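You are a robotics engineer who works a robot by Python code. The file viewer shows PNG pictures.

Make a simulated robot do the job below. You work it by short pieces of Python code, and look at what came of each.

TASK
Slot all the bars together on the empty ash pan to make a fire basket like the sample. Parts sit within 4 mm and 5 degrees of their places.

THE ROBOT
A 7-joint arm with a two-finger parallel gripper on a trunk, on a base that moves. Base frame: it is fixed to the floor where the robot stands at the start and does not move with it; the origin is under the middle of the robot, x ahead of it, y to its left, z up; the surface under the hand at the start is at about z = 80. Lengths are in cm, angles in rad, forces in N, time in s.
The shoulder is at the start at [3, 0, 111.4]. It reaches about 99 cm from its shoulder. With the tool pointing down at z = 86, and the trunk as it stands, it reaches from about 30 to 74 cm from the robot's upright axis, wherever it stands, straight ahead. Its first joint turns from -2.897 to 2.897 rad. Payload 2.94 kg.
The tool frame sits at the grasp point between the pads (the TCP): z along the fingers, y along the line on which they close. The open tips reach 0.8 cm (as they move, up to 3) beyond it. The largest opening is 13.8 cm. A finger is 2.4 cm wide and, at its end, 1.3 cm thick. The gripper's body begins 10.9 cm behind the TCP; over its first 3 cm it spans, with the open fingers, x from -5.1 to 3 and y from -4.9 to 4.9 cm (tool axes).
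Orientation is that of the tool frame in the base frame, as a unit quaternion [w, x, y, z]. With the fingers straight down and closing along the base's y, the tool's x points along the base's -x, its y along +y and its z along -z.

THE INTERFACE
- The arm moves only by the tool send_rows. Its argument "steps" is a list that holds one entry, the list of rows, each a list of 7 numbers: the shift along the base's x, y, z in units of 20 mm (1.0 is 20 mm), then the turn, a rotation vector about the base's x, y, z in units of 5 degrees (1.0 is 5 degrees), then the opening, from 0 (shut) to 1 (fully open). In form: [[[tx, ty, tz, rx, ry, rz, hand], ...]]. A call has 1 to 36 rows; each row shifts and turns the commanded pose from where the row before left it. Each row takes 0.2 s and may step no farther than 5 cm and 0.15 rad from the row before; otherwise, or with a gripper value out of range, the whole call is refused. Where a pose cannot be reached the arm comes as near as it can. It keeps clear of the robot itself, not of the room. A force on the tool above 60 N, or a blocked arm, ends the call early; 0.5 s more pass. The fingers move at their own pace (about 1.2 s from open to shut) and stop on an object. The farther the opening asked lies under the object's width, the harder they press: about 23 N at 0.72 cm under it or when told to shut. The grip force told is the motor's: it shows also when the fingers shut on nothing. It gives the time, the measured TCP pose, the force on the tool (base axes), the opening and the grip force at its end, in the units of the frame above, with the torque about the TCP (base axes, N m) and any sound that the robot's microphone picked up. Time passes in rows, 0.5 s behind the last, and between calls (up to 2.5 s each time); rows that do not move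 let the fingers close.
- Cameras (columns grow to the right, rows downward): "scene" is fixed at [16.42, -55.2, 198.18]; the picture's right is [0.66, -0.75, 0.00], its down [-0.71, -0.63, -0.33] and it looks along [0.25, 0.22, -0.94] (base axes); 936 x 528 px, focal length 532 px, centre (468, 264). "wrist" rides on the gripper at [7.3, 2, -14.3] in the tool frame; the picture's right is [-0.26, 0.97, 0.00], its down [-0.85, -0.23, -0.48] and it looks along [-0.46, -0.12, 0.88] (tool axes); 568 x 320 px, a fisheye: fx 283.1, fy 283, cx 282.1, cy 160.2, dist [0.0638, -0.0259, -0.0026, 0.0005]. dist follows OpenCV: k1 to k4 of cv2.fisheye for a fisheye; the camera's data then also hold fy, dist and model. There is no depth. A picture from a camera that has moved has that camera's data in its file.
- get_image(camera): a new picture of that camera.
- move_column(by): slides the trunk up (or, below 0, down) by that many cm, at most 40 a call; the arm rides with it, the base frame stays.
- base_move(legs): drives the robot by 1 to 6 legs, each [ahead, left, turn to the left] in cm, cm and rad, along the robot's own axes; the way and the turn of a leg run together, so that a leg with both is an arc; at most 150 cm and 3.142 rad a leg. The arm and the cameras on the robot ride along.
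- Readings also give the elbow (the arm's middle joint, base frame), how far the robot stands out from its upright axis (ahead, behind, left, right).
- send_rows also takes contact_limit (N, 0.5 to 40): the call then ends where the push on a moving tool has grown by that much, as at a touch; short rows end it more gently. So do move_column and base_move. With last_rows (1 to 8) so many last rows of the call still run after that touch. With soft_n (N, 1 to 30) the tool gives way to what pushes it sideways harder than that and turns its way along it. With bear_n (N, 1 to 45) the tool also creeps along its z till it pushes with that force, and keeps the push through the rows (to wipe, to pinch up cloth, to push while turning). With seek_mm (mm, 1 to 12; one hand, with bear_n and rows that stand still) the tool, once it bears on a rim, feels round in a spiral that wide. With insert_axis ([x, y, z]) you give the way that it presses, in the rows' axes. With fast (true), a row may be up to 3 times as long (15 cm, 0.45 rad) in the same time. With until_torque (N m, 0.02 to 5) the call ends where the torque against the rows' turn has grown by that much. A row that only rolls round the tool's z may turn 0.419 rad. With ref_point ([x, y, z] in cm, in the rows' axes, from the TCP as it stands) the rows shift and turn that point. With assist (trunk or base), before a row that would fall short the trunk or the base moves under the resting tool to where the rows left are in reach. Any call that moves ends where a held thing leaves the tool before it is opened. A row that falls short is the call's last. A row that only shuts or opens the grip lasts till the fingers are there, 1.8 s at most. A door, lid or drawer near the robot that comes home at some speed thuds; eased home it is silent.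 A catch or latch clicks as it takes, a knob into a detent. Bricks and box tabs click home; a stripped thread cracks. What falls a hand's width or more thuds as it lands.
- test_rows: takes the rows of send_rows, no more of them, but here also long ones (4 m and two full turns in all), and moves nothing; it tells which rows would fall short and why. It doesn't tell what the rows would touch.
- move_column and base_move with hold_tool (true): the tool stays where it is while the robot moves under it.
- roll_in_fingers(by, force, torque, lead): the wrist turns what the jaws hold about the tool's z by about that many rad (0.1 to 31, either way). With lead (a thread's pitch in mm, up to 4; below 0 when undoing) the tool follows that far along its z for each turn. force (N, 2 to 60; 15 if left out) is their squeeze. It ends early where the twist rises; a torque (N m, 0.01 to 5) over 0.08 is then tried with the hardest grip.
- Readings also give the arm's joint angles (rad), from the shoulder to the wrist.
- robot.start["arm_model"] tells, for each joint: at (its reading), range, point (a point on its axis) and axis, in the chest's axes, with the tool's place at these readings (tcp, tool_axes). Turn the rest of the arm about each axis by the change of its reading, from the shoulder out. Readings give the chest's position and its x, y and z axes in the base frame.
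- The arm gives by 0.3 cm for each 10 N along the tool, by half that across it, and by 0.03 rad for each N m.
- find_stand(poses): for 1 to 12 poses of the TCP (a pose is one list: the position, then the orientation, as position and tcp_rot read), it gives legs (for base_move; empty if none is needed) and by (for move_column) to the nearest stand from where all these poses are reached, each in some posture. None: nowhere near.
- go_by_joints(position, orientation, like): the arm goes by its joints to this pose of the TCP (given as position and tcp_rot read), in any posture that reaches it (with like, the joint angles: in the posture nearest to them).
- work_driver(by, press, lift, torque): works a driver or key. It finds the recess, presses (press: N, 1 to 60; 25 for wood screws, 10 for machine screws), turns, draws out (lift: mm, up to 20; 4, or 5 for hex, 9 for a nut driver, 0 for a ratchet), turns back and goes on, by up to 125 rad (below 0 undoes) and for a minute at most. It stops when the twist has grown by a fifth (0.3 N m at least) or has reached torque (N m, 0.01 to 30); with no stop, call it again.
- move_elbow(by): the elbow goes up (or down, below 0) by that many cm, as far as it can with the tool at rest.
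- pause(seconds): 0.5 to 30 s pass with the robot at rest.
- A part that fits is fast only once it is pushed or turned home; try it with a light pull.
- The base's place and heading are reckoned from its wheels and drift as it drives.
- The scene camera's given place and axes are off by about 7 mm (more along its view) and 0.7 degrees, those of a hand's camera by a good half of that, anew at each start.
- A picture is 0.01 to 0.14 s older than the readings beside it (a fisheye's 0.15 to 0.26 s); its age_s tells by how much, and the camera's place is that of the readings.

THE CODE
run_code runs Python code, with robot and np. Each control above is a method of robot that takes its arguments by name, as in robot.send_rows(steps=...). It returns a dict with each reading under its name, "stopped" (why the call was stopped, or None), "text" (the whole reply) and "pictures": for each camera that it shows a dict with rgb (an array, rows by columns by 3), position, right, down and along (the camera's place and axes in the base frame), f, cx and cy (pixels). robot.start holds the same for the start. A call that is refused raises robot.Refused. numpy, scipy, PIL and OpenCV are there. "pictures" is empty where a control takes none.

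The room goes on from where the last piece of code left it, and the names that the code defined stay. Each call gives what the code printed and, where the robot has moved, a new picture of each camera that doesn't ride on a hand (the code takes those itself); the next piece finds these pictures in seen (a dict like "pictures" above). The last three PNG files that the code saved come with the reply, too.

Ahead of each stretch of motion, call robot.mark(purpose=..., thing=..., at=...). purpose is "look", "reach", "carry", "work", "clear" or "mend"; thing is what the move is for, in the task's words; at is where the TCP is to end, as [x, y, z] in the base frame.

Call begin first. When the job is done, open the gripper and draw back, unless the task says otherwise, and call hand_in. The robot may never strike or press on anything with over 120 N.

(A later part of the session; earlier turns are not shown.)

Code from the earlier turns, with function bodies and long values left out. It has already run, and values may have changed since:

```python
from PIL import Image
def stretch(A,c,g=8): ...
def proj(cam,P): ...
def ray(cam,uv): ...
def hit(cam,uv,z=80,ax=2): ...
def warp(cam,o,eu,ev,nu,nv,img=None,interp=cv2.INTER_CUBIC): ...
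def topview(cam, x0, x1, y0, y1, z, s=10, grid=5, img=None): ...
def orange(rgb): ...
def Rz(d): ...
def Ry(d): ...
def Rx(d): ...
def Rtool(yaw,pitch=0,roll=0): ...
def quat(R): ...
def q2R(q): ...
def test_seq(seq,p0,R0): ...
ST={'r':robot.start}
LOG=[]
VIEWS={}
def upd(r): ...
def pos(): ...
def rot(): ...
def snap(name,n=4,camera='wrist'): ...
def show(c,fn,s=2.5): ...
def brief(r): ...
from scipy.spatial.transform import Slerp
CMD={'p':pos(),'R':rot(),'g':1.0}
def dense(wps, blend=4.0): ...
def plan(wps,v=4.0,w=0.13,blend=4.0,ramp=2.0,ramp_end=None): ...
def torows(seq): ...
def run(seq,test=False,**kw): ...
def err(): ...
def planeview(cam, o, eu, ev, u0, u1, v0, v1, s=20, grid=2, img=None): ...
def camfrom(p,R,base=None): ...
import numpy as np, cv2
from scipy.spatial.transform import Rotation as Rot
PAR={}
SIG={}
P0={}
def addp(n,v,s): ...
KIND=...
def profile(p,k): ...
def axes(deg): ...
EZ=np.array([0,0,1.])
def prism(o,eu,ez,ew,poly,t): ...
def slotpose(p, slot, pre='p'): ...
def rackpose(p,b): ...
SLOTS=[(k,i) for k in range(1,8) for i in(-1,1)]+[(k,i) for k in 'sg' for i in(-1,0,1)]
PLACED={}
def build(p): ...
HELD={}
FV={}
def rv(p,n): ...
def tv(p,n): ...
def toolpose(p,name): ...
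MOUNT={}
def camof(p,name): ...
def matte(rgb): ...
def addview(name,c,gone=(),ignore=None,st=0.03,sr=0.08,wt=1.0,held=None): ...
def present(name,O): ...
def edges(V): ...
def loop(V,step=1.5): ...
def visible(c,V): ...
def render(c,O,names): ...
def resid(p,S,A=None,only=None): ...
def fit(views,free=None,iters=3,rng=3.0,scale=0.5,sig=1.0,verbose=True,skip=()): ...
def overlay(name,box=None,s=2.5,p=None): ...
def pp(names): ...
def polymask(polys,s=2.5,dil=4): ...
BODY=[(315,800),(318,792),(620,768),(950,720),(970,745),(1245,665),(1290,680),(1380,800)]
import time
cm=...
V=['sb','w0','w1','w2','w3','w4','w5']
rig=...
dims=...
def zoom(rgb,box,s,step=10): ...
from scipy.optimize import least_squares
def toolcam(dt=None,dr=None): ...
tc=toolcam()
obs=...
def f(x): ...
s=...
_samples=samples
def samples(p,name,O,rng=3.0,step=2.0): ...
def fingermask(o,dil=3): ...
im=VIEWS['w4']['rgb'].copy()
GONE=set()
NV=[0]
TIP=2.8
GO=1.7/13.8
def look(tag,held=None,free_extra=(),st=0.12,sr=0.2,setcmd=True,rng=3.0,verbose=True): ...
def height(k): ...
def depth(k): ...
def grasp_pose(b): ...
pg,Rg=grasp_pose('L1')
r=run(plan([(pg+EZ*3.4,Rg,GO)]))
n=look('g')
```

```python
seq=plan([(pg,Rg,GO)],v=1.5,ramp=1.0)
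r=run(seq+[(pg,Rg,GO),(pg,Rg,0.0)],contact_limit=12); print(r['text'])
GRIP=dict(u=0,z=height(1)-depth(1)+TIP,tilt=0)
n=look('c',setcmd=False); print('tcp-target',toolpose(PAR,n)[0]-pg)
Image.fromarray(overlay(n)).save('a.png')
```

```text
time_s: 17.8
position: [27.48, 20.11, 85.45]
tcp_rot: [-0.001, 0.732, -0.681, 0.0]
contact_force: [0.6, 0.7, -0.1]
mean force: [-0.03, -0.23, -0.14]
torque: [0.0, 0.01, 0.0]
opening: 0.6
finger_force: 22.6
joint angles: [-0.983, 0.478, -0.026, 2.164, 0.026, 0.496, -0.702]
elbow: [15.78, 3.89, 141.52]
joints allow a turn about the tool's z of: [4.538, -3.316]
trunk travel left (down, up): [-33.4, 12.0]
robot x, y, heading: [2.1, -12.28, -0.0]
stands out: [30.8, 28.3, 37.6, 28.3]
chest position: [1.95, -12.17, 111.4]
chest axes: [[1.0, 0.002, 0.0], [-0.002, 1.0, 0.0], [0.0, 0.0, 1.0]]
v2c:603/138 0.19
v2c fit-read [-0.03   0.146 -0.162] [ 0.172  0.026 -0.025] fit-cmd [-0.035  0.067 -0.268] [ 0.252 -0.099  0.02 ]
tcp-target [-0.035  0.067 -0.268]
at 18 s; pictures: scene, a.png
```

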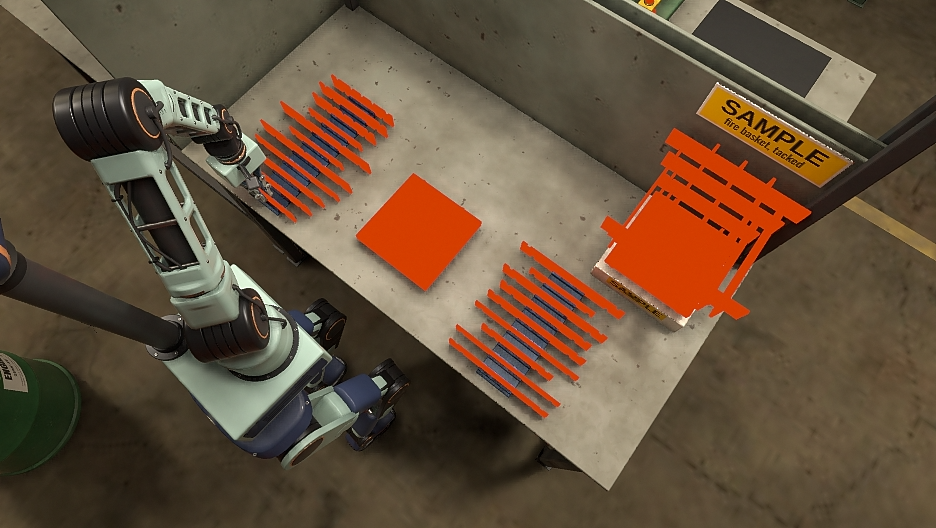

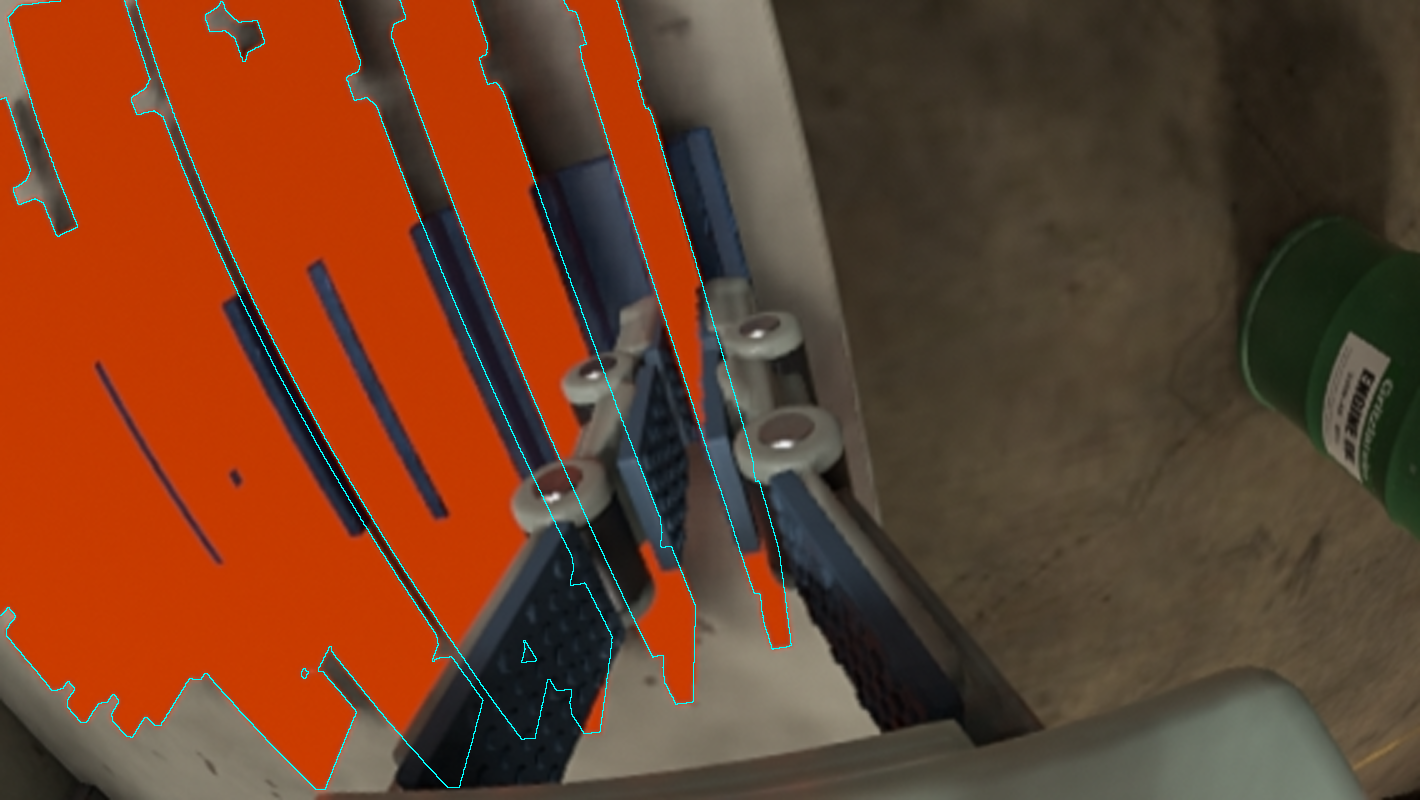

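```python
for i in range(3):
    w=robot.get_image(camera='wrist'); print(w['text'],w['taken'],w['pictures']['wrist']['age_s'],w['pictures']['wrist']['position'])
n2=look('c',setcmd=False); print('tcp-target',toolpose(PAR,n2)[0]-pg, VIEWS[n]['position'])
for l in LOG: print(l['time_s'],l['position'],l['chest position'])
```

```text
taken  0.175 [26.15 12.53 99.63]
taken  0.175 [26.15 12.53 99.63]
taken  0.175 [26.15 12.53 99.63]
v3c:604/138 0.18
v3c fit-read [-0.029  0.145 -0.163] [ 0.169  0.021 -0.023] fit-cmd [-0.035  0.065 -0.27 ] [ 0.249 -0.104  0.021]
tcp-target [-0.035  0.065 -0.27 ] [26.15 12.53 99.63]
1.8 [28.3, -49.73, 107.72] [1.88, -12.2, 111.3]
4.1 [46.56, -56.7, 98.84] [1.9, -12.23, 111.3]
6.6 [37.04, -27.77, 93.56] [1.9, -12.24, 111.29]
11.0 [34.09, -17.1, 103.76] [1.9, -12.25, 111.3]
13.8 [27.67, 19.38, 100.79] [1.9, -12.24, 111.3]
15.2 [27.61, 20.39, 89.16] [1.95, -12.18, 111.4]
17.8 [27.48, 20.11, 85.45] [1.95, -12.17, 111.4]
at 18 s; pictures: none, as the robot has not moved
```

```python
def seat_pose(slot):
    o,eu,ew=slotpose(PAR,slot,'p'); k=slot[0]
    along_y=(k=='s') or (k!='g' and k%2==1)
    R=Rtool(PAR['pyaw']+(90 if along_y else 0))
    return o-R[:,0]*GRIP['u']-R[:,2]*GRIP['z'],R
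def still(seq,n=1): return seq+[seq[-1]]*n
tp,Rt=toolpose(PAR,n); o,eu,ez,ew=rackpose(PAR,'L1'); d=Rt.T@(o-tp); print(d)
GRIP=dict(u=d[0],z=d[2]+0.08,tilt=0)
CMD['p']=CMD['p']+np.array([0,0,-0.17])
slot=(1,-1); ps,Rs=seat_pose(slot); print(ps)
hov=ps+EZ*3.0
seq=still(plan([(np.r_[CMD['p'][:2],hov[2]+3],CMD['R'],0,4.0),(hov+EZ*2.5,Rs,0,3),(hov,Rs,0)]),2)
print(len(seq)); print(np.array([s[0] for s in seq]))
robot.mark(purpose='carry',thing='first bottom bar',at=[float(x) for x in ps])
r=run(seq); print(r['text'])
GONE.add('L1')
n=look('h',held='L1')
Image.fromarray(overlay(n)).save('a.png')
```

```text
[ 0.09  -0.021  4.776]
[ 39.22 -14.23  89.87]
16
[[ 27.542  20.112  86.333]
 [ 27.542  20.112  89.258]
 [ 27.582  19.995  93.15 ]
 [ 28.42   17.531  95.71 ]
 [ 29.673  13.845  95.778]
 [ 30.929  10.153  95.725]
 [ 32.184   6.461  95.671]
 [ 33.439   2.769  95.617]
 [ 34.695  -0.923  95.563]
 [ 35.95   -4.615  95.51 ]
 [ 37.206  -8.307  95.456]
 [ 38.461 -11.998  95.373]
 [ 39.19  -14.144  93.836]
 [ 39.22  -14.23   92.87 ]
 [ 39.22  -14.23   92.87 ]
 [ 39.22  -14.23   92.87 ]]
time_s: 21.1
position: [39.16, -14.23, 92.97]
tcp_rot: [-0.001, 0.732, -0.681, 0.0]
contact_force: [0.5, -0.3, -3.0]
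mean force: [0.4, -0.11, -4.38]
torque: [-0.01, 0.0, -0.03]
opening: 0.6
finger_force: 22.5
joint angles: [-0.33, 0.215, -0.424, 2.299, 0.148, 0.651, -1.843]
elbow: [15.75, -10.05, 145.74]
joints allow a turn about the tool's z of: [5.76, -1.222]
trunk travel left (down, up): [-33.4, 12.0]
robot x, y, heading: [2.1, -12.28, -0.0]
stands out: [42.1, 28.3, 28.3, 28.3]
chest position: [2.03, -12.22, 111.35]
chest axes: [[1.0, 0.002, -0.0003], [-0.002, 1.0, 0.0], [0.0003, 0.0, 1.0]]
v4h:314/4 0.11
v4h fit-read [-0.015  0.009 -0.027] [ 0.087  0.013 -0.01 ] fit-cmd [-0.082 -0.107 -0.001] [ 0.199 -0.108 -0.009]
h4u=0.09(-1.00) h4w=0.00(-1.00) h4z=4.86(-1.00) h4tilt=0.00(-1.00)
at 21 s; pictures: scene, a.png
```

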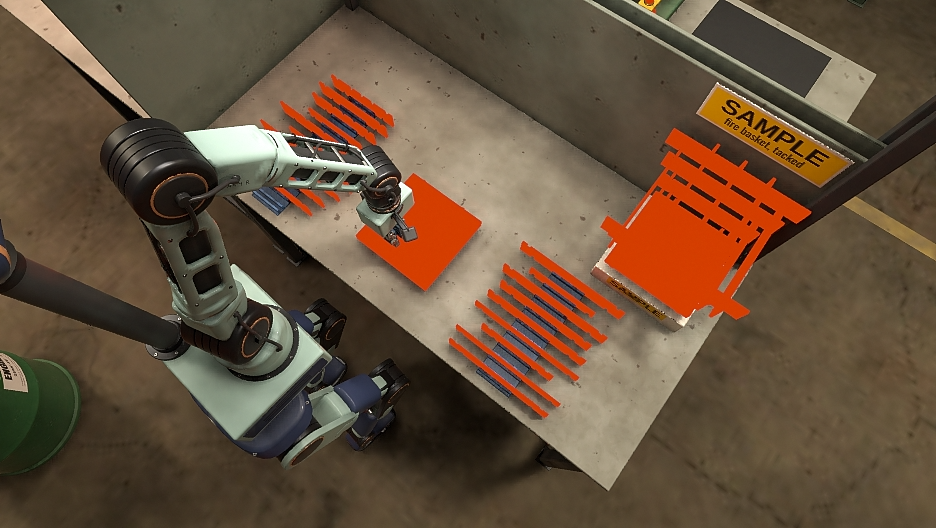

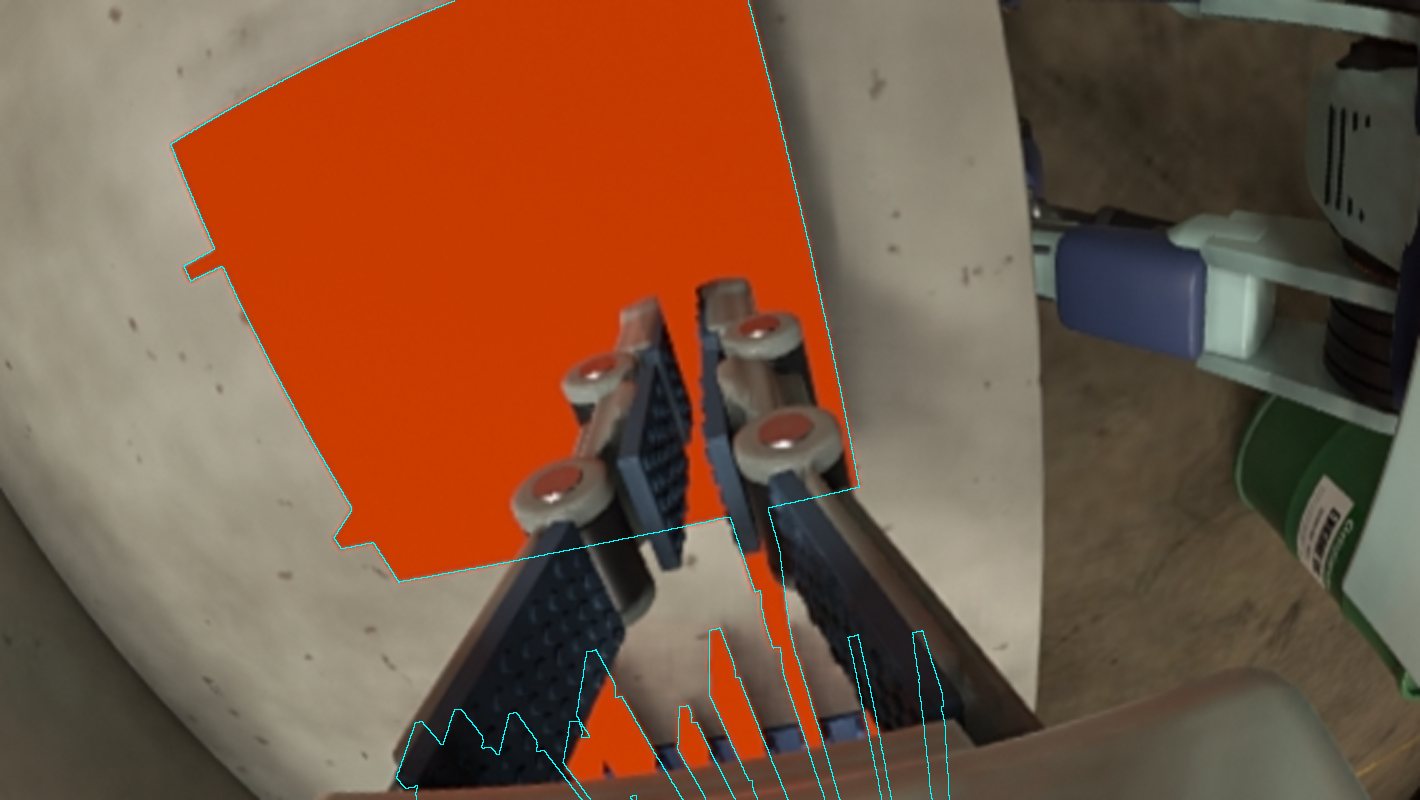

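```python
def lower_seq(ps,Rs,over=0.4):
    p0=CMD['p']; top=np.r_[ps[:2],ps[2]+2.55]
    zs=[2.55,2.15,1.75,1.3,0.85,0.45,0.15,-0.1]+list(np.arange(-0.3,-over-0.01,-0.2))
    return [(ps+EZ*z,Rs,0.0) for z in zs]
seq=still(lower_seq(ps,Rs,0.5),2)
r=run(seq,contact_limit=9); print(r['text']); print('read - seat',pos()-ps)
n=look('p',held='L1',setcmd=False); print('fit - seat',toolpose(PAR,n)[0]-ps)
Image.fromarray(overlay(n)).save('a.png')
```

```text
time_s: 23.9
position: [39.27, -14.0, 89.88]
tcp_rot: [-0.001, 0.732, -0.681, 0.0]
contact_force: [0.7, -0.6, -2.6]
torque: [-0.01, -0.01, 0.0]
opening: 0.6
finger_force: 22.4
joint angles: [-0.291, 0.297, -0.382, 2.316, 0.213, 0.559, -1.895]
elbow: [18.21, -9.64, 144.86]
joints allow a turn about the tool's z of: [5.76, -2.269]
trunk travel left (down, up): [-33.4, 11.9]
robot x, y, heading: [2.1, -12.28, -0.0]
stands out: [42.2, 28.3, 28.3, 28.3]
chest position: [2.03, -12.22, 111.35]
chest axes: [[1.0, 0.002, -0.0002], [-0.002, 1.0, 0.0], [0.0002, 0.0, 1.0]]
stopped in row 11: the force on the tool changed by as much as was asked; the commanded pose now lies on the row's line, as far along as the tool got
read - seat [0.05 0.23 0.01]
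v5p:323/3 0.10
v5p fit-read [ 0.041 -0.045 -0.102] [ 0.115  0.013 -0.078] fit-cmd [-0.01  -0.155 -0.162] [ 0.137 -0.032 -0.116]
h5u=0.09(-1.00) h5w=0.00(-1.00) h5z=4.86(-1.00) h5tilt=0.00(-1.00)
fit - seat [ 0.041  0.075 -0.151]
at 24 s; pictures: scene, a.png
```

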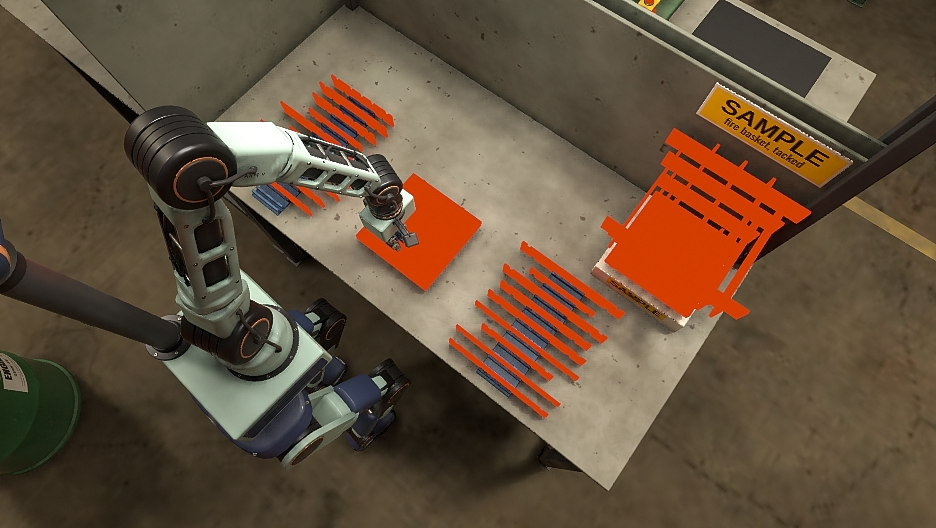

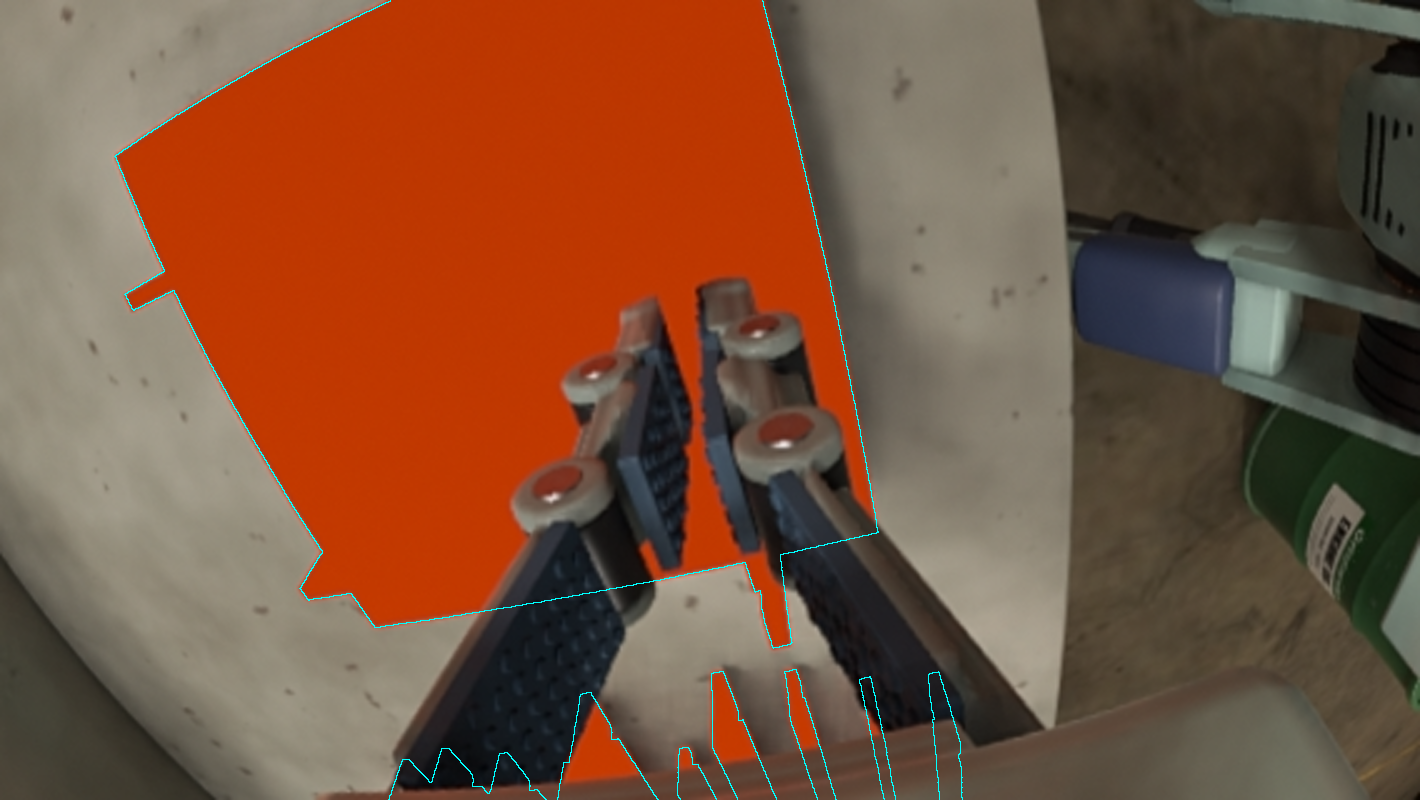

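```python
M_SHUT=polymask([BODY,[(622,310),(655,296),(692,410),(682,565),(665,572),(655,605),(625,630),(563,780),(395,780),(395,755),(512,520),(515,485),(570,458),(563,380),(615,352)],
  [(697,283),(748,278),(755,312),(795,318),(815,405),(842,440),(850,490),(1045,730),(880,730),(800,595),(775,575),(765,550),(742,550),(705,440)]],dil=3)
M_GO=polymask([BODY,[(600,315),(640,298),(675,385),(650,570),(620,572),(618,605),(595,630),(548,785),(385,785),(385,750),(483,520),(485,485),(540,460),(538,380),(592,355)],
  [(725,272),(768,268),(780,305),(825,312),(842,390),(882,425),(888,480),(1055,725),(895,728),(830,575),(805,555),(795,538),(770,540),(735,425)]],dil=3)
def fingermask(o,dil=3): return M_SHUT if o<1.0 else M_GO
for k in FV:
    if k.startswith('v'): FV[k]['ign']=fingermask(FV[k]['opening'])
def placed(slot,b):
    PLACED[slot]=b; n='p_%s_%d'%slot
    addp(n+'u',0,.06); addp(n+'w',0,.06); addp(n+'z',0,.15); addp(n+'tilt',0,.3)
def top_z():
    z=PAR['pz']+PAR['rz']
    for s in PLACED: z=max(z,slotpose(PAR,s,'p')[0][2]+height(s[0]))
    return z
def to_next(b):
    pg,Rg=grasp_pose(b); p0=CMD['p'].copy(); R0=CMD['R']
    zc=top_z()+TIP+3.0
    hov=np.r_[pg[:2],PAR[b[0]+'z']+PAR['H']+TIP+1.2]
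    seq=[(p0,R0,GO)]
    mid=np.r_[pg[:2],hov[2]+4.0]
    d=mid[:2]-p0[:2]; 
    # stay high until past the basket's side
    ycl=PAR['py']+np.sign(d[1])*19; f=np.clip((ycl-p0[1])/d[1],0.2,0.75)
    Rm=Slerp([0,1],Rot.from_matrix([R0,Rg]))(f).as_matrix()
    wps=[(np.r_[p0[:2],zc+1.0],R0,GO,3.0),(np.r_[p0[:2]+d*f,max(zc,mid[2])],Rm,GO,8),(mid,Rg,GO,3.5),(hov,Rg,GO)]
    return seq+still(plan(wps,ramp=1.5),1),pg,Rg
CMD['p']=np.r_[ps[:2],pos()[2]-0.05]; CMD['R']=Rs
placed(slot,'L1')
seq,pg,Rg=to_next('R3'); print(len(seq)); print(np.array([s[0] for s in seq]))
robot.mark(purpose='clear',thing='first bottom bar',at=[float(x) for x in CMD['p']+EZ*6])
print(run(seq,test=True))
```

```text
15
[[ 39.22  -14.23   89.83 ]
 [ 39.22  -14.23   91.09 ]
 [ 39.221 -14.41   94.538]
 [ 39.238 -17.506  96.082]
 [ 39.26  -21.281  95.879]
 [ 39.281 -25.056  95.676]
 [ 39.303 -28.829  95.435]
 [ 39.325 -32.597  95.125]
 [ 39.346 -36.359  94.745]
 [ 39.368 -40.113  94.296]
 [ 39.389 -43.861  93.801]
 [ 39.41  -47.554  93.072]
 [ 39.421 -49.398  90.321]
 [ 39.421 -49.444  89.063]
 [ 39.421 -49.444  89.063]]
every row is in reach
at 24 s; pictures: scene
```

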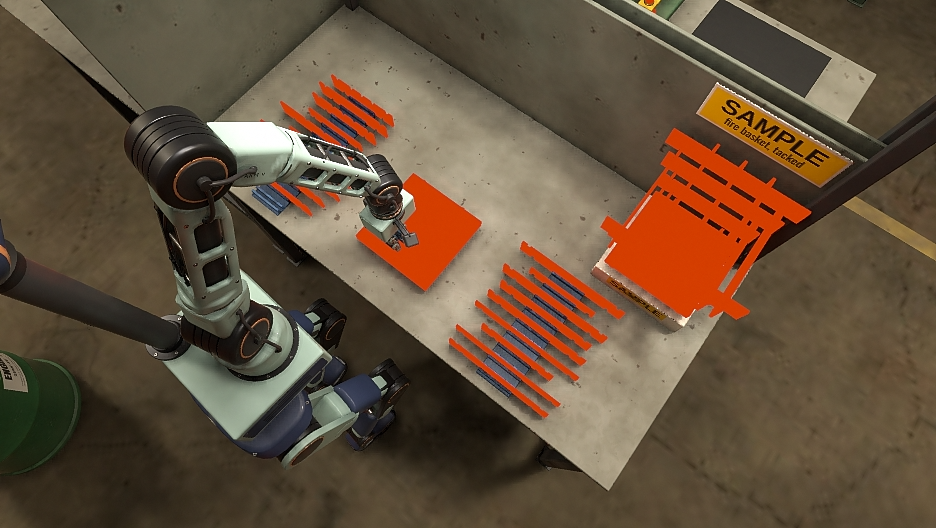

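```python
def release(thing):
    p0=CMD['p'].copy(); R0=CMD['R']; zt=max(p0[2]+4.0,top_z()+TIP+1.8)
    up=np.r_[p0[:2],zt]
    robot.mark(purpose='clear',thing=thing,at=[float(x) for x in up])
    r=run([(p0,R0,GO)]+plan([(up,R0,GO)],v=3,ramp=1.5,ramp_end=1.0)[:0]+[(p0+(up-p0)*f,R0,GO) for f in(0.2,0.65,1.0)]); return r
def to_next(b):
    pg,Rg=grasp_pose(b); p0=CMD['p'].copy(); R0=CMD['R']
    zc=max(top_z()+TIP+3.0,p0[2]+0.8)
    hov=np.r_[pg[:2],PAR[b[0]+'z']+PAR['H']+TIP+1.2]
    mid=np.r_[pg[:2],hov[2]+4.0]; d=mid[:2]-p0[:2]
    ycl=PAR['py']+np.sign(d[1])*19; f=float(np.clip((ycl-p0[1])/d[1],0.2,0.75))
    Rm=Slerp([0,1],Rot.from_matrix([R0,Rg]))(f).as_matrix()
    wps=[(np.r_[p0[:2]+d*f,max(zc,mid[2])],Rm,GO,6),(mid,Rg,GO,3.5),(hov,Rg,GO)]
    return still(plan(wps,ramp=2),1),pg,Rg
r=release('first bottom bar'); brief(r)
seq,pg,Rg=to_next('R3')
robot.mark(purpose='reach',thing='second bottom bar (right rack)',at=[float(x) for x in pg])
r=run(seq); brief(r); print(r['joint angles'])
n=look('g'); print('to target',pg-CMD['p'])
Image.fromarray(overlay(n)).save('a.png')
```

```text
{'stopped': None, 'time_s': 25.3, 'position': [39.26, -14.14, 93.95], 'tcp_rot': [-0.001, 0.732, -0.681, 0.001], 'contact_force': [0.6, -0.5, 0.2], 'torque': [0.0, 0.01, 0.0], 'opening': 1.68, 'finger_force': 0.0}
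{'stopped': None, 'time_s': 28.1, 'position': [39.59, -49.18, 88.95], 'tcp_rot': [-0.001, 0.732, -0.681, 0.0], 'contact_force': [-0.6, 0.2, -0.1], 'torque': [0.0, 0.03, 0.01], 'opening': 1.68, 'finger_force': 0.0}
[0.476, 0.668, -0.464, 1.747, 0.393, 0.822, -2.765]
v6g:1074/152 0.22
v6g fit-read [-0.203 -0.195  0.037] [ 0.324  0.203 -0.04 ] fit-cmd [-0.048  0.036 -0.073] [ 0.485  0.073 -0.032]
to target [ 0.048 -0.036 -3.327]
at 28 s; pictures: scene, a.png
```

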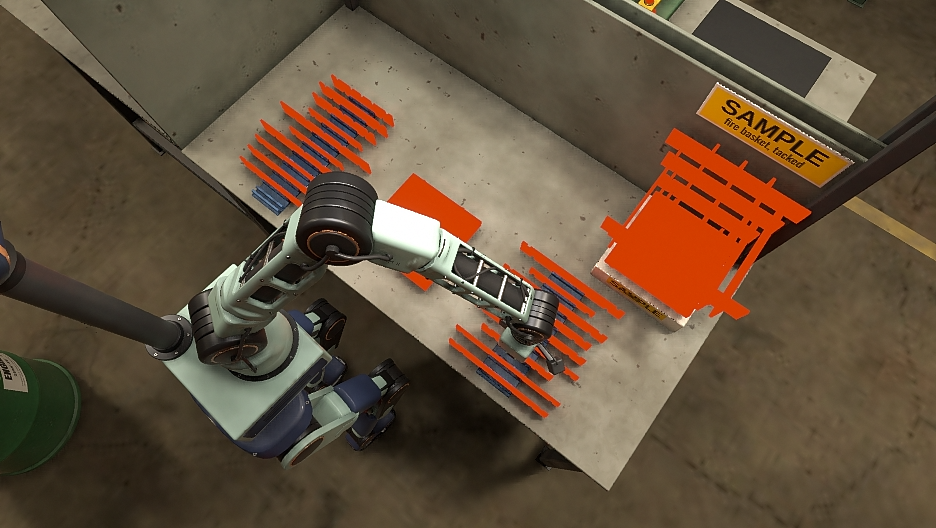

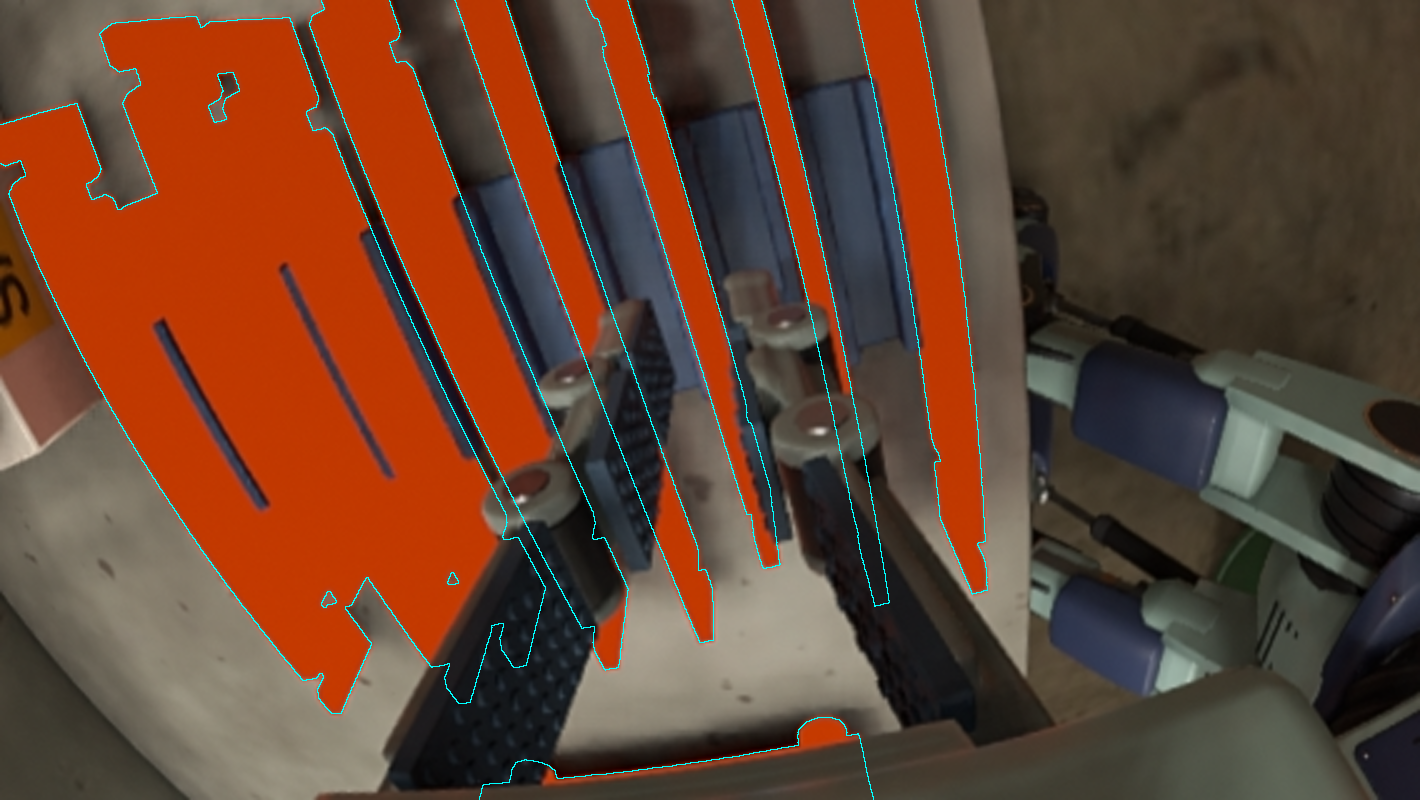

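```python
for n_ in['w2','w3','w4','w5','v1g']:
    for a in 'xyz': SIG[n_+'_t'+a]=0.13; SIG[n_+'_r'+a]=0.2
for n_ in['v2c','v4h','v5p','v6g']:
    for a in 'xyz': SIG[n_+'_t'+a]=0.08; SIG[n_+'_r'+a]=0.12
ALLV=V+['v1g','v2c','v4h','v5p','v6g']
t0=time.time(); fit(ALLV,None,iters=2,rng=1.75,scale=0.4); pp(rig); pp(dims); print(time.time()-t0)
for n_ in ALLV[1:]: pp([n_+'_'+a+b for a in 'tr' for b in 'xyz'])
pp([k for k in PAR if k.startswith('h') or k.startswith('p_')])
print(PAR['wf'],PAR['sf'])
```

```text
sb:2757/81 0.14 w0:1158/142 0.15 w1:1071/109 0.15 w2:651/78 0.26 w3:704/29 0.17 w4:566/28 0.17 w5:1024/185 0.16 v1g:907/179 0.13 v2c:772/157 0.15 v4h:428/8 0.10 v5p:452/5 0.11 v6g:1068/145 0.15
px=45.92(0.05) py=-13.82(0.06) pyaw=4.09(0.07) pz=80.16(0.09) sx=77.81(0.09) sy=-60.63(0.08) syaw=4.10(0.08) sz=86.18(0.10) Lx=27.50(0.06) Ly=20.00(0.08) Lyaw=4.12(0.08) Lz=80.56(0.09) Rx=32.47(0.05) Ry=-49.85(0.05) Ryaw=4.11(0.07) Rz=80.63(0.08) rp=3.50(0.01) wc_tx=-0.69(0.05) wc_rx=-0.12(0.06) sc_tx=0.26(0.18) sc_rx=0.14(0.06) wc_ty=0.12(0.02) wc_ry=0.06(0.05) sc_ty=-0.09(0.14) sc_ry=-0.50(0.09) wc_tz=0.44(0.07) wc_rz=0.11(0.07) sc_tz=-0.00(0.24) sc_rz=0.65(0.06)
t=0.59(0.01) H=4.42(0.02) Hs=3.04(0.04) Hg=3.03(0.02) w=0.75(0.01) d=1.11(0.02) ds=1.09(0.11) dg=1.12(0.05) cw=0.26(0.02) cd=0.29(0.03) pitch=2.20(0.01) g=3.60(0.04) gg=5.98(0.02) Ls=17.57(0.04) Lg=27.70(0.06) ph=10.45(0.02) phy=10.44(0.02) pz0=1.93(0.04) pz1=4.02(0.04) rz=7.06(0.04) rL=18.96(0.06) ff=8.45(0.03) fr=1.33(0.03) s1z=4.87(0.06) sgz=0.84(0.03) s0=5.79(0.01) s1=6.73(0.03) s2=7.60(0.02) s3=8.49(0.02) s4=9.39(0.02) s5=10.29(0.02) s6=11.19(0.02) s7=12.08(0.02) L1=18.74(0.05) L2=20.52(0.05) L3=22.35(0.05) L4=24.13(0.05) L5=25.93(0.04) L6=27.71(0.04) L7=29.53(0.05) wb=0.15(0.05) sb=0.14(0.03) wf=-0.00(0.00) sf=-0.00(0.00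)
10.609423875808716
w0_tx=-0.05(0.06) w0_ty=0.05(0.06) w0_tz=-0.07(0.07) w0_rx=-0.06(0.08) w0_ry=-0.10(0.10) w0_rz=0.11(0.06)
w1_tx=0.04(0.06) w1_ty=0.03(0.06) w1_tz=-0.08(0.05) w1_rx=0.04(0.08) w1_ry=0.02(0.08) w1_rz=0.06(0.06)
w2_tx=-0.03(0.07) w2_ty=0.02(0.07) w2_tz=-0.15(0.06) w2_rx=0.18(0.07) w2_ry=0.24(0.12) w2_rz=-0.01(0.08)
w3_tx=0.03(0.04) w3_ty=0.01(0.05) w3_tz=0.17(0.05) w3_rx=-0.08(0.07) w3_ry=-0.07(0.09) w3_rz=0.03(0.06)
w4_tx=0.05(0.06) w4_ty=0.09(0.05) w4_tz=0.09(0.06) w4_rx=0.01(0.11) w4_ry=-0.10(0.13) w4_rz=0.03(0.06)
w5_tx=0.03(0.05) w5_ty=-0.14(0.06) w5_tz=0.02(0.06) w5_rx=-0.22(0.10) w5_ry=-0.00(0.09) w5_rz=-0.01(0.07)
v1g_tx=0.03(0.05) v1g_ty=-0.05(0.06) v1g_tz=0.15(0.05) v1g_rx=-0.20(0.08) v1g_ry=-0.05(0.08) v1g_rz=0.06(0.07)
v2c_tx=-0.03(0.05) v2c_ty=0.06(0.05) v2c_tz=-0.07(0.05) v2c_rx=0.06(0.07) v2c_ry=-0.03(0.07) v2c_rz=-0.01(0.06)
v4h_tx=0.00(0.04) v4h_ty=0.03(0.04) v4h_tz=0.02(0.04) v4h_rx=0.01(0.09) v4h_ry=-0.03(0.10) v4h_rz=0.01(0.06)
v5p_tx=0.06(0.04) v5p_ty=-0.02(0.04) v5p_tz=-0.03(0.04) v5p_rx=0.03(0.08) v5p_ry=-0.00(0.10) v5p_rz=-0.05(0.06)
v6g_tx=-0.13(0.05) v6g_ty=-0.08(0.05) v6g_tz=0.07(0.04) v6g_rx=0.17(0.07) v6g_ry=0.10(0.07) v6g_rz=-0.03(0.06)
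h4u=0.07(0.09) h4w=0.02(0.03) h4z=4.85(0.09) h4tilt=-0.01(0.49) h5u=0.07(0.08) h5w=0.02(0.03) h5z=4.85(0.09) h5tilt=-0.01(0.47) p_1_-1u=0.00(-1.00) p_1_-1w=0.00(-1.00) p_1_-1z=0.00(-1.00) p_1_-1tilt=0.00(-1.00)
-0.00034581702510507064 -0.001687759853149181
at 28 s; pictures: none, as the robot has not moved
```

```python
CMD['p'],CMD['R']=toolpose(PAR,'v6g')
def blendR(R,Rref,f=0.5): return Slerp([0,1],Rot.from_matrix([R,Rref]))(f).as_matrix()
CMD['R']=blendR(CMD['R'],rot())
def boxes(exclude=()):
    B=[]
    def add(n,o,eu,ew,L,H,t): B.append((n,o+EZ*H/2,np.stack([eu,ew,EZ],1),np.array([L/2,t/2,H/2])))
    def length(k): return PAR['Lg'] if k=='g' else PAR['Ls'] if k=='s' else PAR['L%d'%k]
    for b,k in KIND.items():
        if b in GONE or b in exclude: continue
        o,eu,ez,ew=rackpose(PAR,b); add(b,o,eu,ew,length(k),height(k),PAR['t'])
    for pre,sl in(('s',SLOTS),('p',PLACED)):
        for s in sl:
            o,eu,ew=slotpose(PAR,s,pre); add('%s%s'%(pre,s),o,eu,ew,length(s[0]),height(s[0]),PAR['t'])
        ex,ey=axes(PAR[pre+'yaw']); C=np.array([PAR[pre+'x'],PAR[pre+'y'],PAR[pre+'z']])
        add(pre+'tray',C,ex,ey,21,4.05,21)
        for i in(-1,1): add(pre+'rail',C+ey*i*PAR['s0'],ex,ey,19,PAR['rz'],.6)
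    return B
def boxpts(lo,hi,step=1.0):
    g=[np.linspace(a,b,max(2,int(np.ceil((b-a)/step))+1)) for a,b in zip(lo,hi)]
    P=np.stack(np.meshgrid(*g,indexing='ij'),-1).reshape(-1,3); e=((P<=np.array(lo)+1e-6)|(P>=np.array(hi)-1e-6)).any(1); return P[e]
HANDPTS={'body':boxpts([-5.1,-5.5,-19],[3.2,5.5,-10.9]),'wrist':boxpts([-5,-5,-32],[5,5,-19]),'cam':boxpts([3,0,-18],[10,4,-12.8]),
         'prox':np.vstack([boxpts([-1.35,-3.2,-7],[1.35,3.2,-4]),boxpts([-1.35,-4.9,-10.9],[1.35,4.9,-7])]),'fing':np.vstack([boxpts([-1.35,-3.05,-4],[1.35,3.05,0.3],.7),boxpts([-1.2,-2.15,0.3],[1.2,2.15,2.9],.7)])}
def barpts(k,g):
    L=PAR['Lg'] if k=='g' else PAR['Ls'] if k=='s' else PAR['L%d'%k]
    P=boxpts([-L/2,-.3,0],[L/2,.3,height(k)],.6); a=np.radians(g['tilt'])
    eu=np.array([np.cos(a),0,-np.sin(a)]); ez=np.array([-np.sin(a),0,-np.cos(a)])
    return np.array([g['u'],0,g['z']])+P[:,:1]*eu+P[:,1:2]*np.array([0,1,0])+P[:,2:]*ez
def clearance(seq,held=None,exclude=(),skip0=0,skip1=0):
    B=boxes(tuple(exclude)+((held,) if held else ())); G=dict(HANDPTS)
    if held: G['bar']=barpts(KIND[held],GRIP)
    full=[(CMD['p'],CMD['R'],0)]+seq; res={}
    for i in range(skip0,len(full)-1-skip1):
        for f in(0.5,1.0):
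            p=full[i][0]*(1-f)+full[i+1][0]*f; R=blendR(full[i][1],full[i+1][1],f)
            for gn,P in G.items():
                X=p+P@R.T; c=X.mean(0); rad=np.linalg.norm(X-c,axis=1).max()
                for n,o,A,h in B:
                    if np.linalg.norm(np.maximum(np.abs((c-o)@A)-h,0))>rad+4: continue
                    d=np.linalg.norm(np.maximum(np.abs((X-o)@A)-h,0),axis=1).min()
                    if d<res.get(gn,(4,))[0]: res[gn]=(round(float(d),2),n,i)
    return res
def grip(b,pg,Rg,go=None):
    global GRIP
    go=GO if go is None else go
    p0=CMD['p']; dz=p0[2]-pg[2]
    seq=[(pg+EZ*dz*f,Rg,go) for f in(0.8,0.45,0.15,0.0)]+[(pg,Rg,go),(pg,Rg,0.0)]
    r=run(seq); print('grip',r['stopped'],'open',r['opening'],'F',r.get('mean force',r['contact_force']),r['finger_force'])
    n=look('c',setcmd=False,verbose=False,st=0.08,sr=0.12); tp,Rt=toolpose(PAR,n); o,eu,ez,ew=rackpose(PAR,b); d=Rt.T@(o-tp)
    tilt=float(np.degrees(np.arctan2(-(eu@Rt[:,2]),eu@Rt[:,0]) if eu@Rt[:,0]>0 else np.arctan2(eu@Rt[:,2],-(eu@Rt[:,0]))))
    GRIP=dict(u=float(d[0]),z=float(d[2]),tilt=tilt); print('GRIP',GRIP,'w %.2f'%d[1],'tcp-target',tp-pg)
    CMD['p']=tp; CMD['R']=Rt; GONE.add(b); return r,n
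def seat_pose(slot):
    o,eu,ew=slotpose(PAR,slot,'p'); k=slot[0]
    along_y=(k=='s') or (k!='g' and k%2==1)
    R=Rtool(PAR['pyaw']+(90 if along_y else 0)); R=R@Ry(-GRIP['tilt'])
    return o-R[:,0]*GRIP['u']-R[:,2]*GRIP['z'],R
def carry_seq(b,slot,pre=()):
    ps,Rs=seat_pose(slot); hov=ps+EZ*3.0; p0=CMD['p']; R0=CMD['R']
    zb=slotpose(PAR,slot,'p')[0][2]
    zc=ps[2]+max(top_z()-zb+2.2,5.5)
    w=list(pre) or [(np.r_[p0[:2],zc+0.5],R0,0,4.0)]
    return still(plan(w+[(np.r_[hov[:2],zc],Rs,0,2.5),(hov,Rs,0)]),2),ps,Rs
pg,Rg=grasp_pose('R3')
r,n=grip('R3',pg,Rg)
slot=(1,1); seq,ps,Rs=carry_seq('R3',slot); print(len(seq),ps,clearance(seq,'R3',skip0=2,skip1=3))
a=np.radians(GRIP['tilt']); print(Rs@np.array([np.cos(a),0,-np.sin(a)]))
```

```text
grip None open 0.61 F [-0.08, 0.13, -0.05] 22.6
GRIP {'u': 0.07320301928862578, 'z': 5.04744981301089, 'tilt': 0.17208173655660844} w 0.10 tcp-target [0.083 0.064 0.024]
17 [ 52.622 -13.282  90.078] {'bar': (1.79, 'prail', 13)}
[ 0.071 -0.997 -0.   ]
at 30 s; pictures: scene
```

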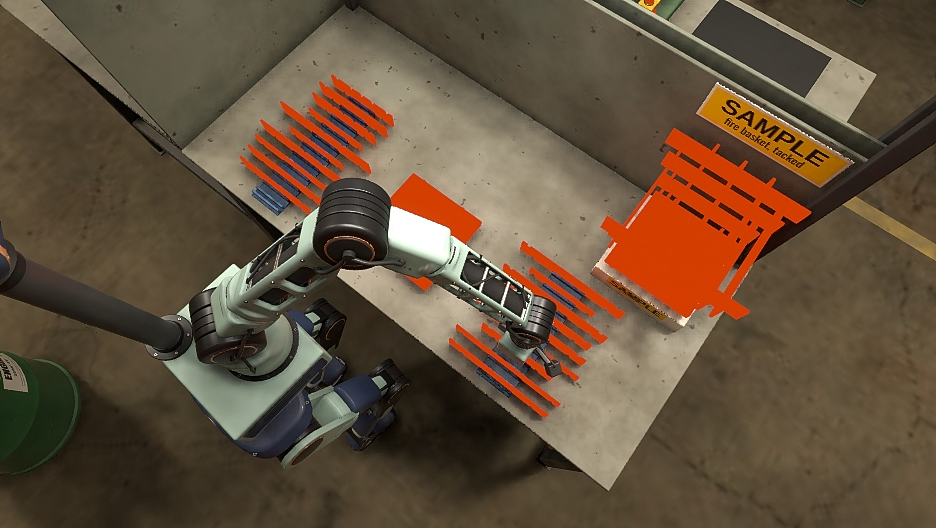

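```python
def carry(b,slot,thing,seq,ps):
    robot.mark(purpose='carry',thing=thing,at=[float(x) for x in ps])
    r=run(seq); print('carry',r['stopped'],'open',r['opening'],'F',r.get('mean force'),'T',r['torque'],'q',r['joint angles'])
    n=look('h',held=b,st=0.08,sr=0.12); return r,n
r,n=carry('R3',slot,'second bottom bar',seq,ps)
Image.fromarray(overlay(n)).save('a.png')
```

```text
carry None open 0.61 F [-0.11, -0.21, -3.83] T [-0.03, 0.01, -0.03] q [-0.257, 0.506, -0.361, 1.845, 0.239, 0.831, -1.864]
v8h:542/16 0.24
v8h fit-read [-0.062 -0.027 -0.029] [-0.078 -0.158 -0.132] fit-cmd [-0.191 -0.278 -0.092] [-0.07  -0.214 -0.227]
h8u=0.06(0.08) h8w=0.02(0.02) h8z=5.04(0.08) h8tilt=0.20(0.47)
at 33 s; pictures: scene, a.png
```

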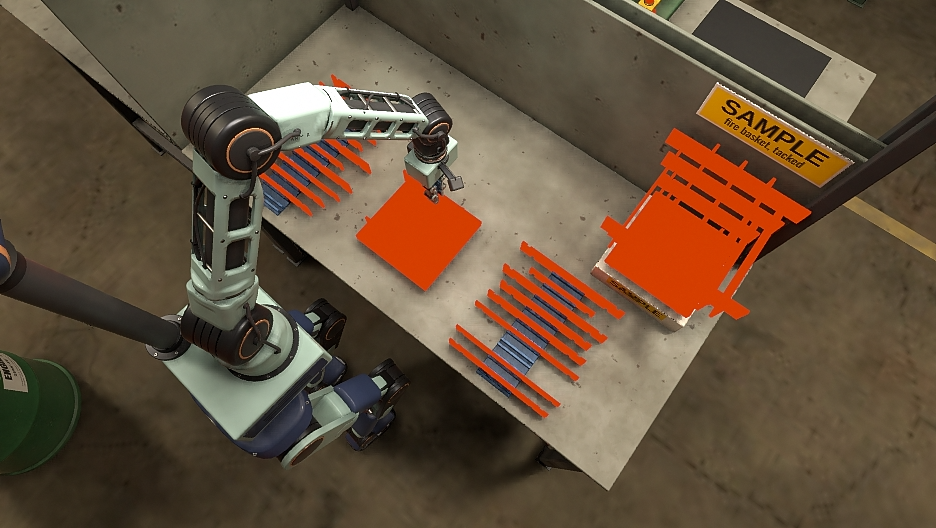

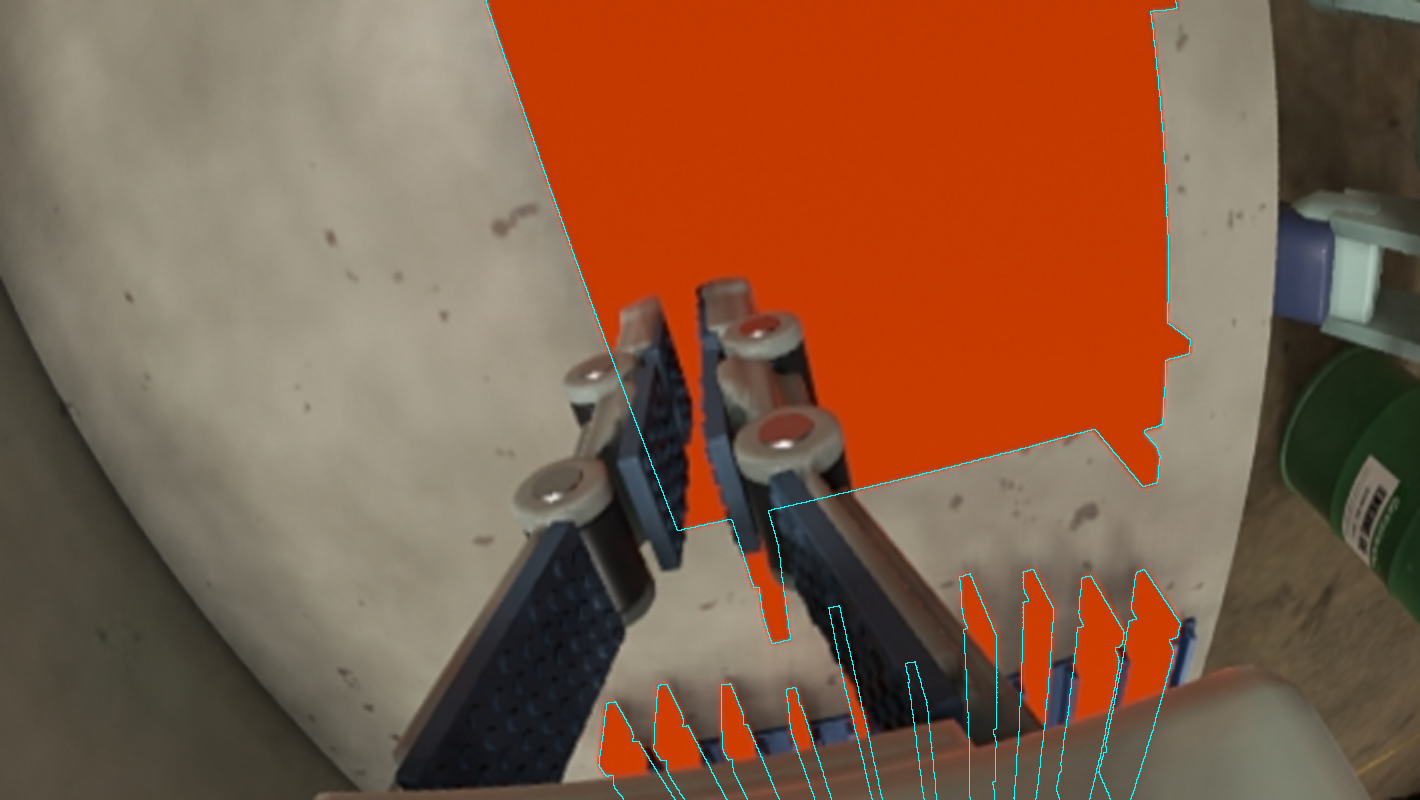

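```python
def set_down(b,slot,n):
    global GRIP
    hn=FV[n]['held']; GRIP=dict(u=PAR[hn+'u'],z=PAR[hn+'z'],tilt=PAR[hn+'tilt'])
    ps,Rs=seat_pose(slot)
    zs=[2.75,2.45,2.15,1.75,1.25,0.75,0.35,0.05,-0.2,-0.4,-0.6]
    r=run(still([(ps+EZ*z,Rs,0.0) for z in zs],2),contact_limit=9)
    if r['stopped']: CMD['p']=np.r_[ps[:2],pos()[2]]; CMD['R']=Rs
    m=look('p',held=b,setcmd=False,verbose=False,st=0.08,sr=0.12); tp,R=toolpose(PAR,m)
    dz=(tp[2]+pos()[2])/2-ps[2]
    print('down:',(r['stopped'] or '')[:40],'read-seat',pos()-ps,'fit-seat',tp-ps,'F',r['contact_force'],'T',r['torque'],'open',r['opening'],[l for l in r['text'].split('\n') if 'sound' in l or 'heard' in l])
    CMD['p'][2]=ps[2]+dz if r['stopped'] else CMD['p'][2]
    return abs(dz)<0.3,m
def reach(b,thing,seq=None,pg=None):
    if seq is None: seq,pg,Rg=to_next(b)
    cl=clearance(seq,None,skip1=2); t=run(seq,test=True); print('reach',b,len(seq),cl,t)
    assert t.startswith('every row') and min([v[0] for v in cl.values()]+[9])>0.9
    robot.mark(purpose='reach',thing=thing,at=[float(x) for x in pg])
    r=run(seq); print(r['stopped'],'q',r['joint angles'])
    n=look('g',st=0.08,sr=0.12); return n
ok,m=set_down('R3',slot,n)
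if ok:
    placed(slot,'R3'); release('second bottom bar')
    n=reach('L9','first five-slot bar (left rack)')
    Image.fromarray(overlay(n)).save('a.png')
```

```text
down: stopped in row 11: the force on the tool read-seat [ 0.056 -0.007 -0.004] fit-seat [0.058 0.034 0.017] F [-2.6, -1.7, -2.0] T [-0.03, 0.08, -0.04] open 0.61 []
reach L9 13 {'fing': (1.75, 'p(1, 1)', 0)} every row is in reach
None q [-0.733, 0.894, -0.241, 1.248, 0.223, 1.031, -1.185]
v10g:1153/339 0.16
v10g fit-read [-0.026  0.219 -0.128] [-0.098 -0.008  0.004] fit-cmd [ 0.134  0.339 -0.164] [-0.041  0.37   0.506]
at 40 s; pictures: scene, a.png
```

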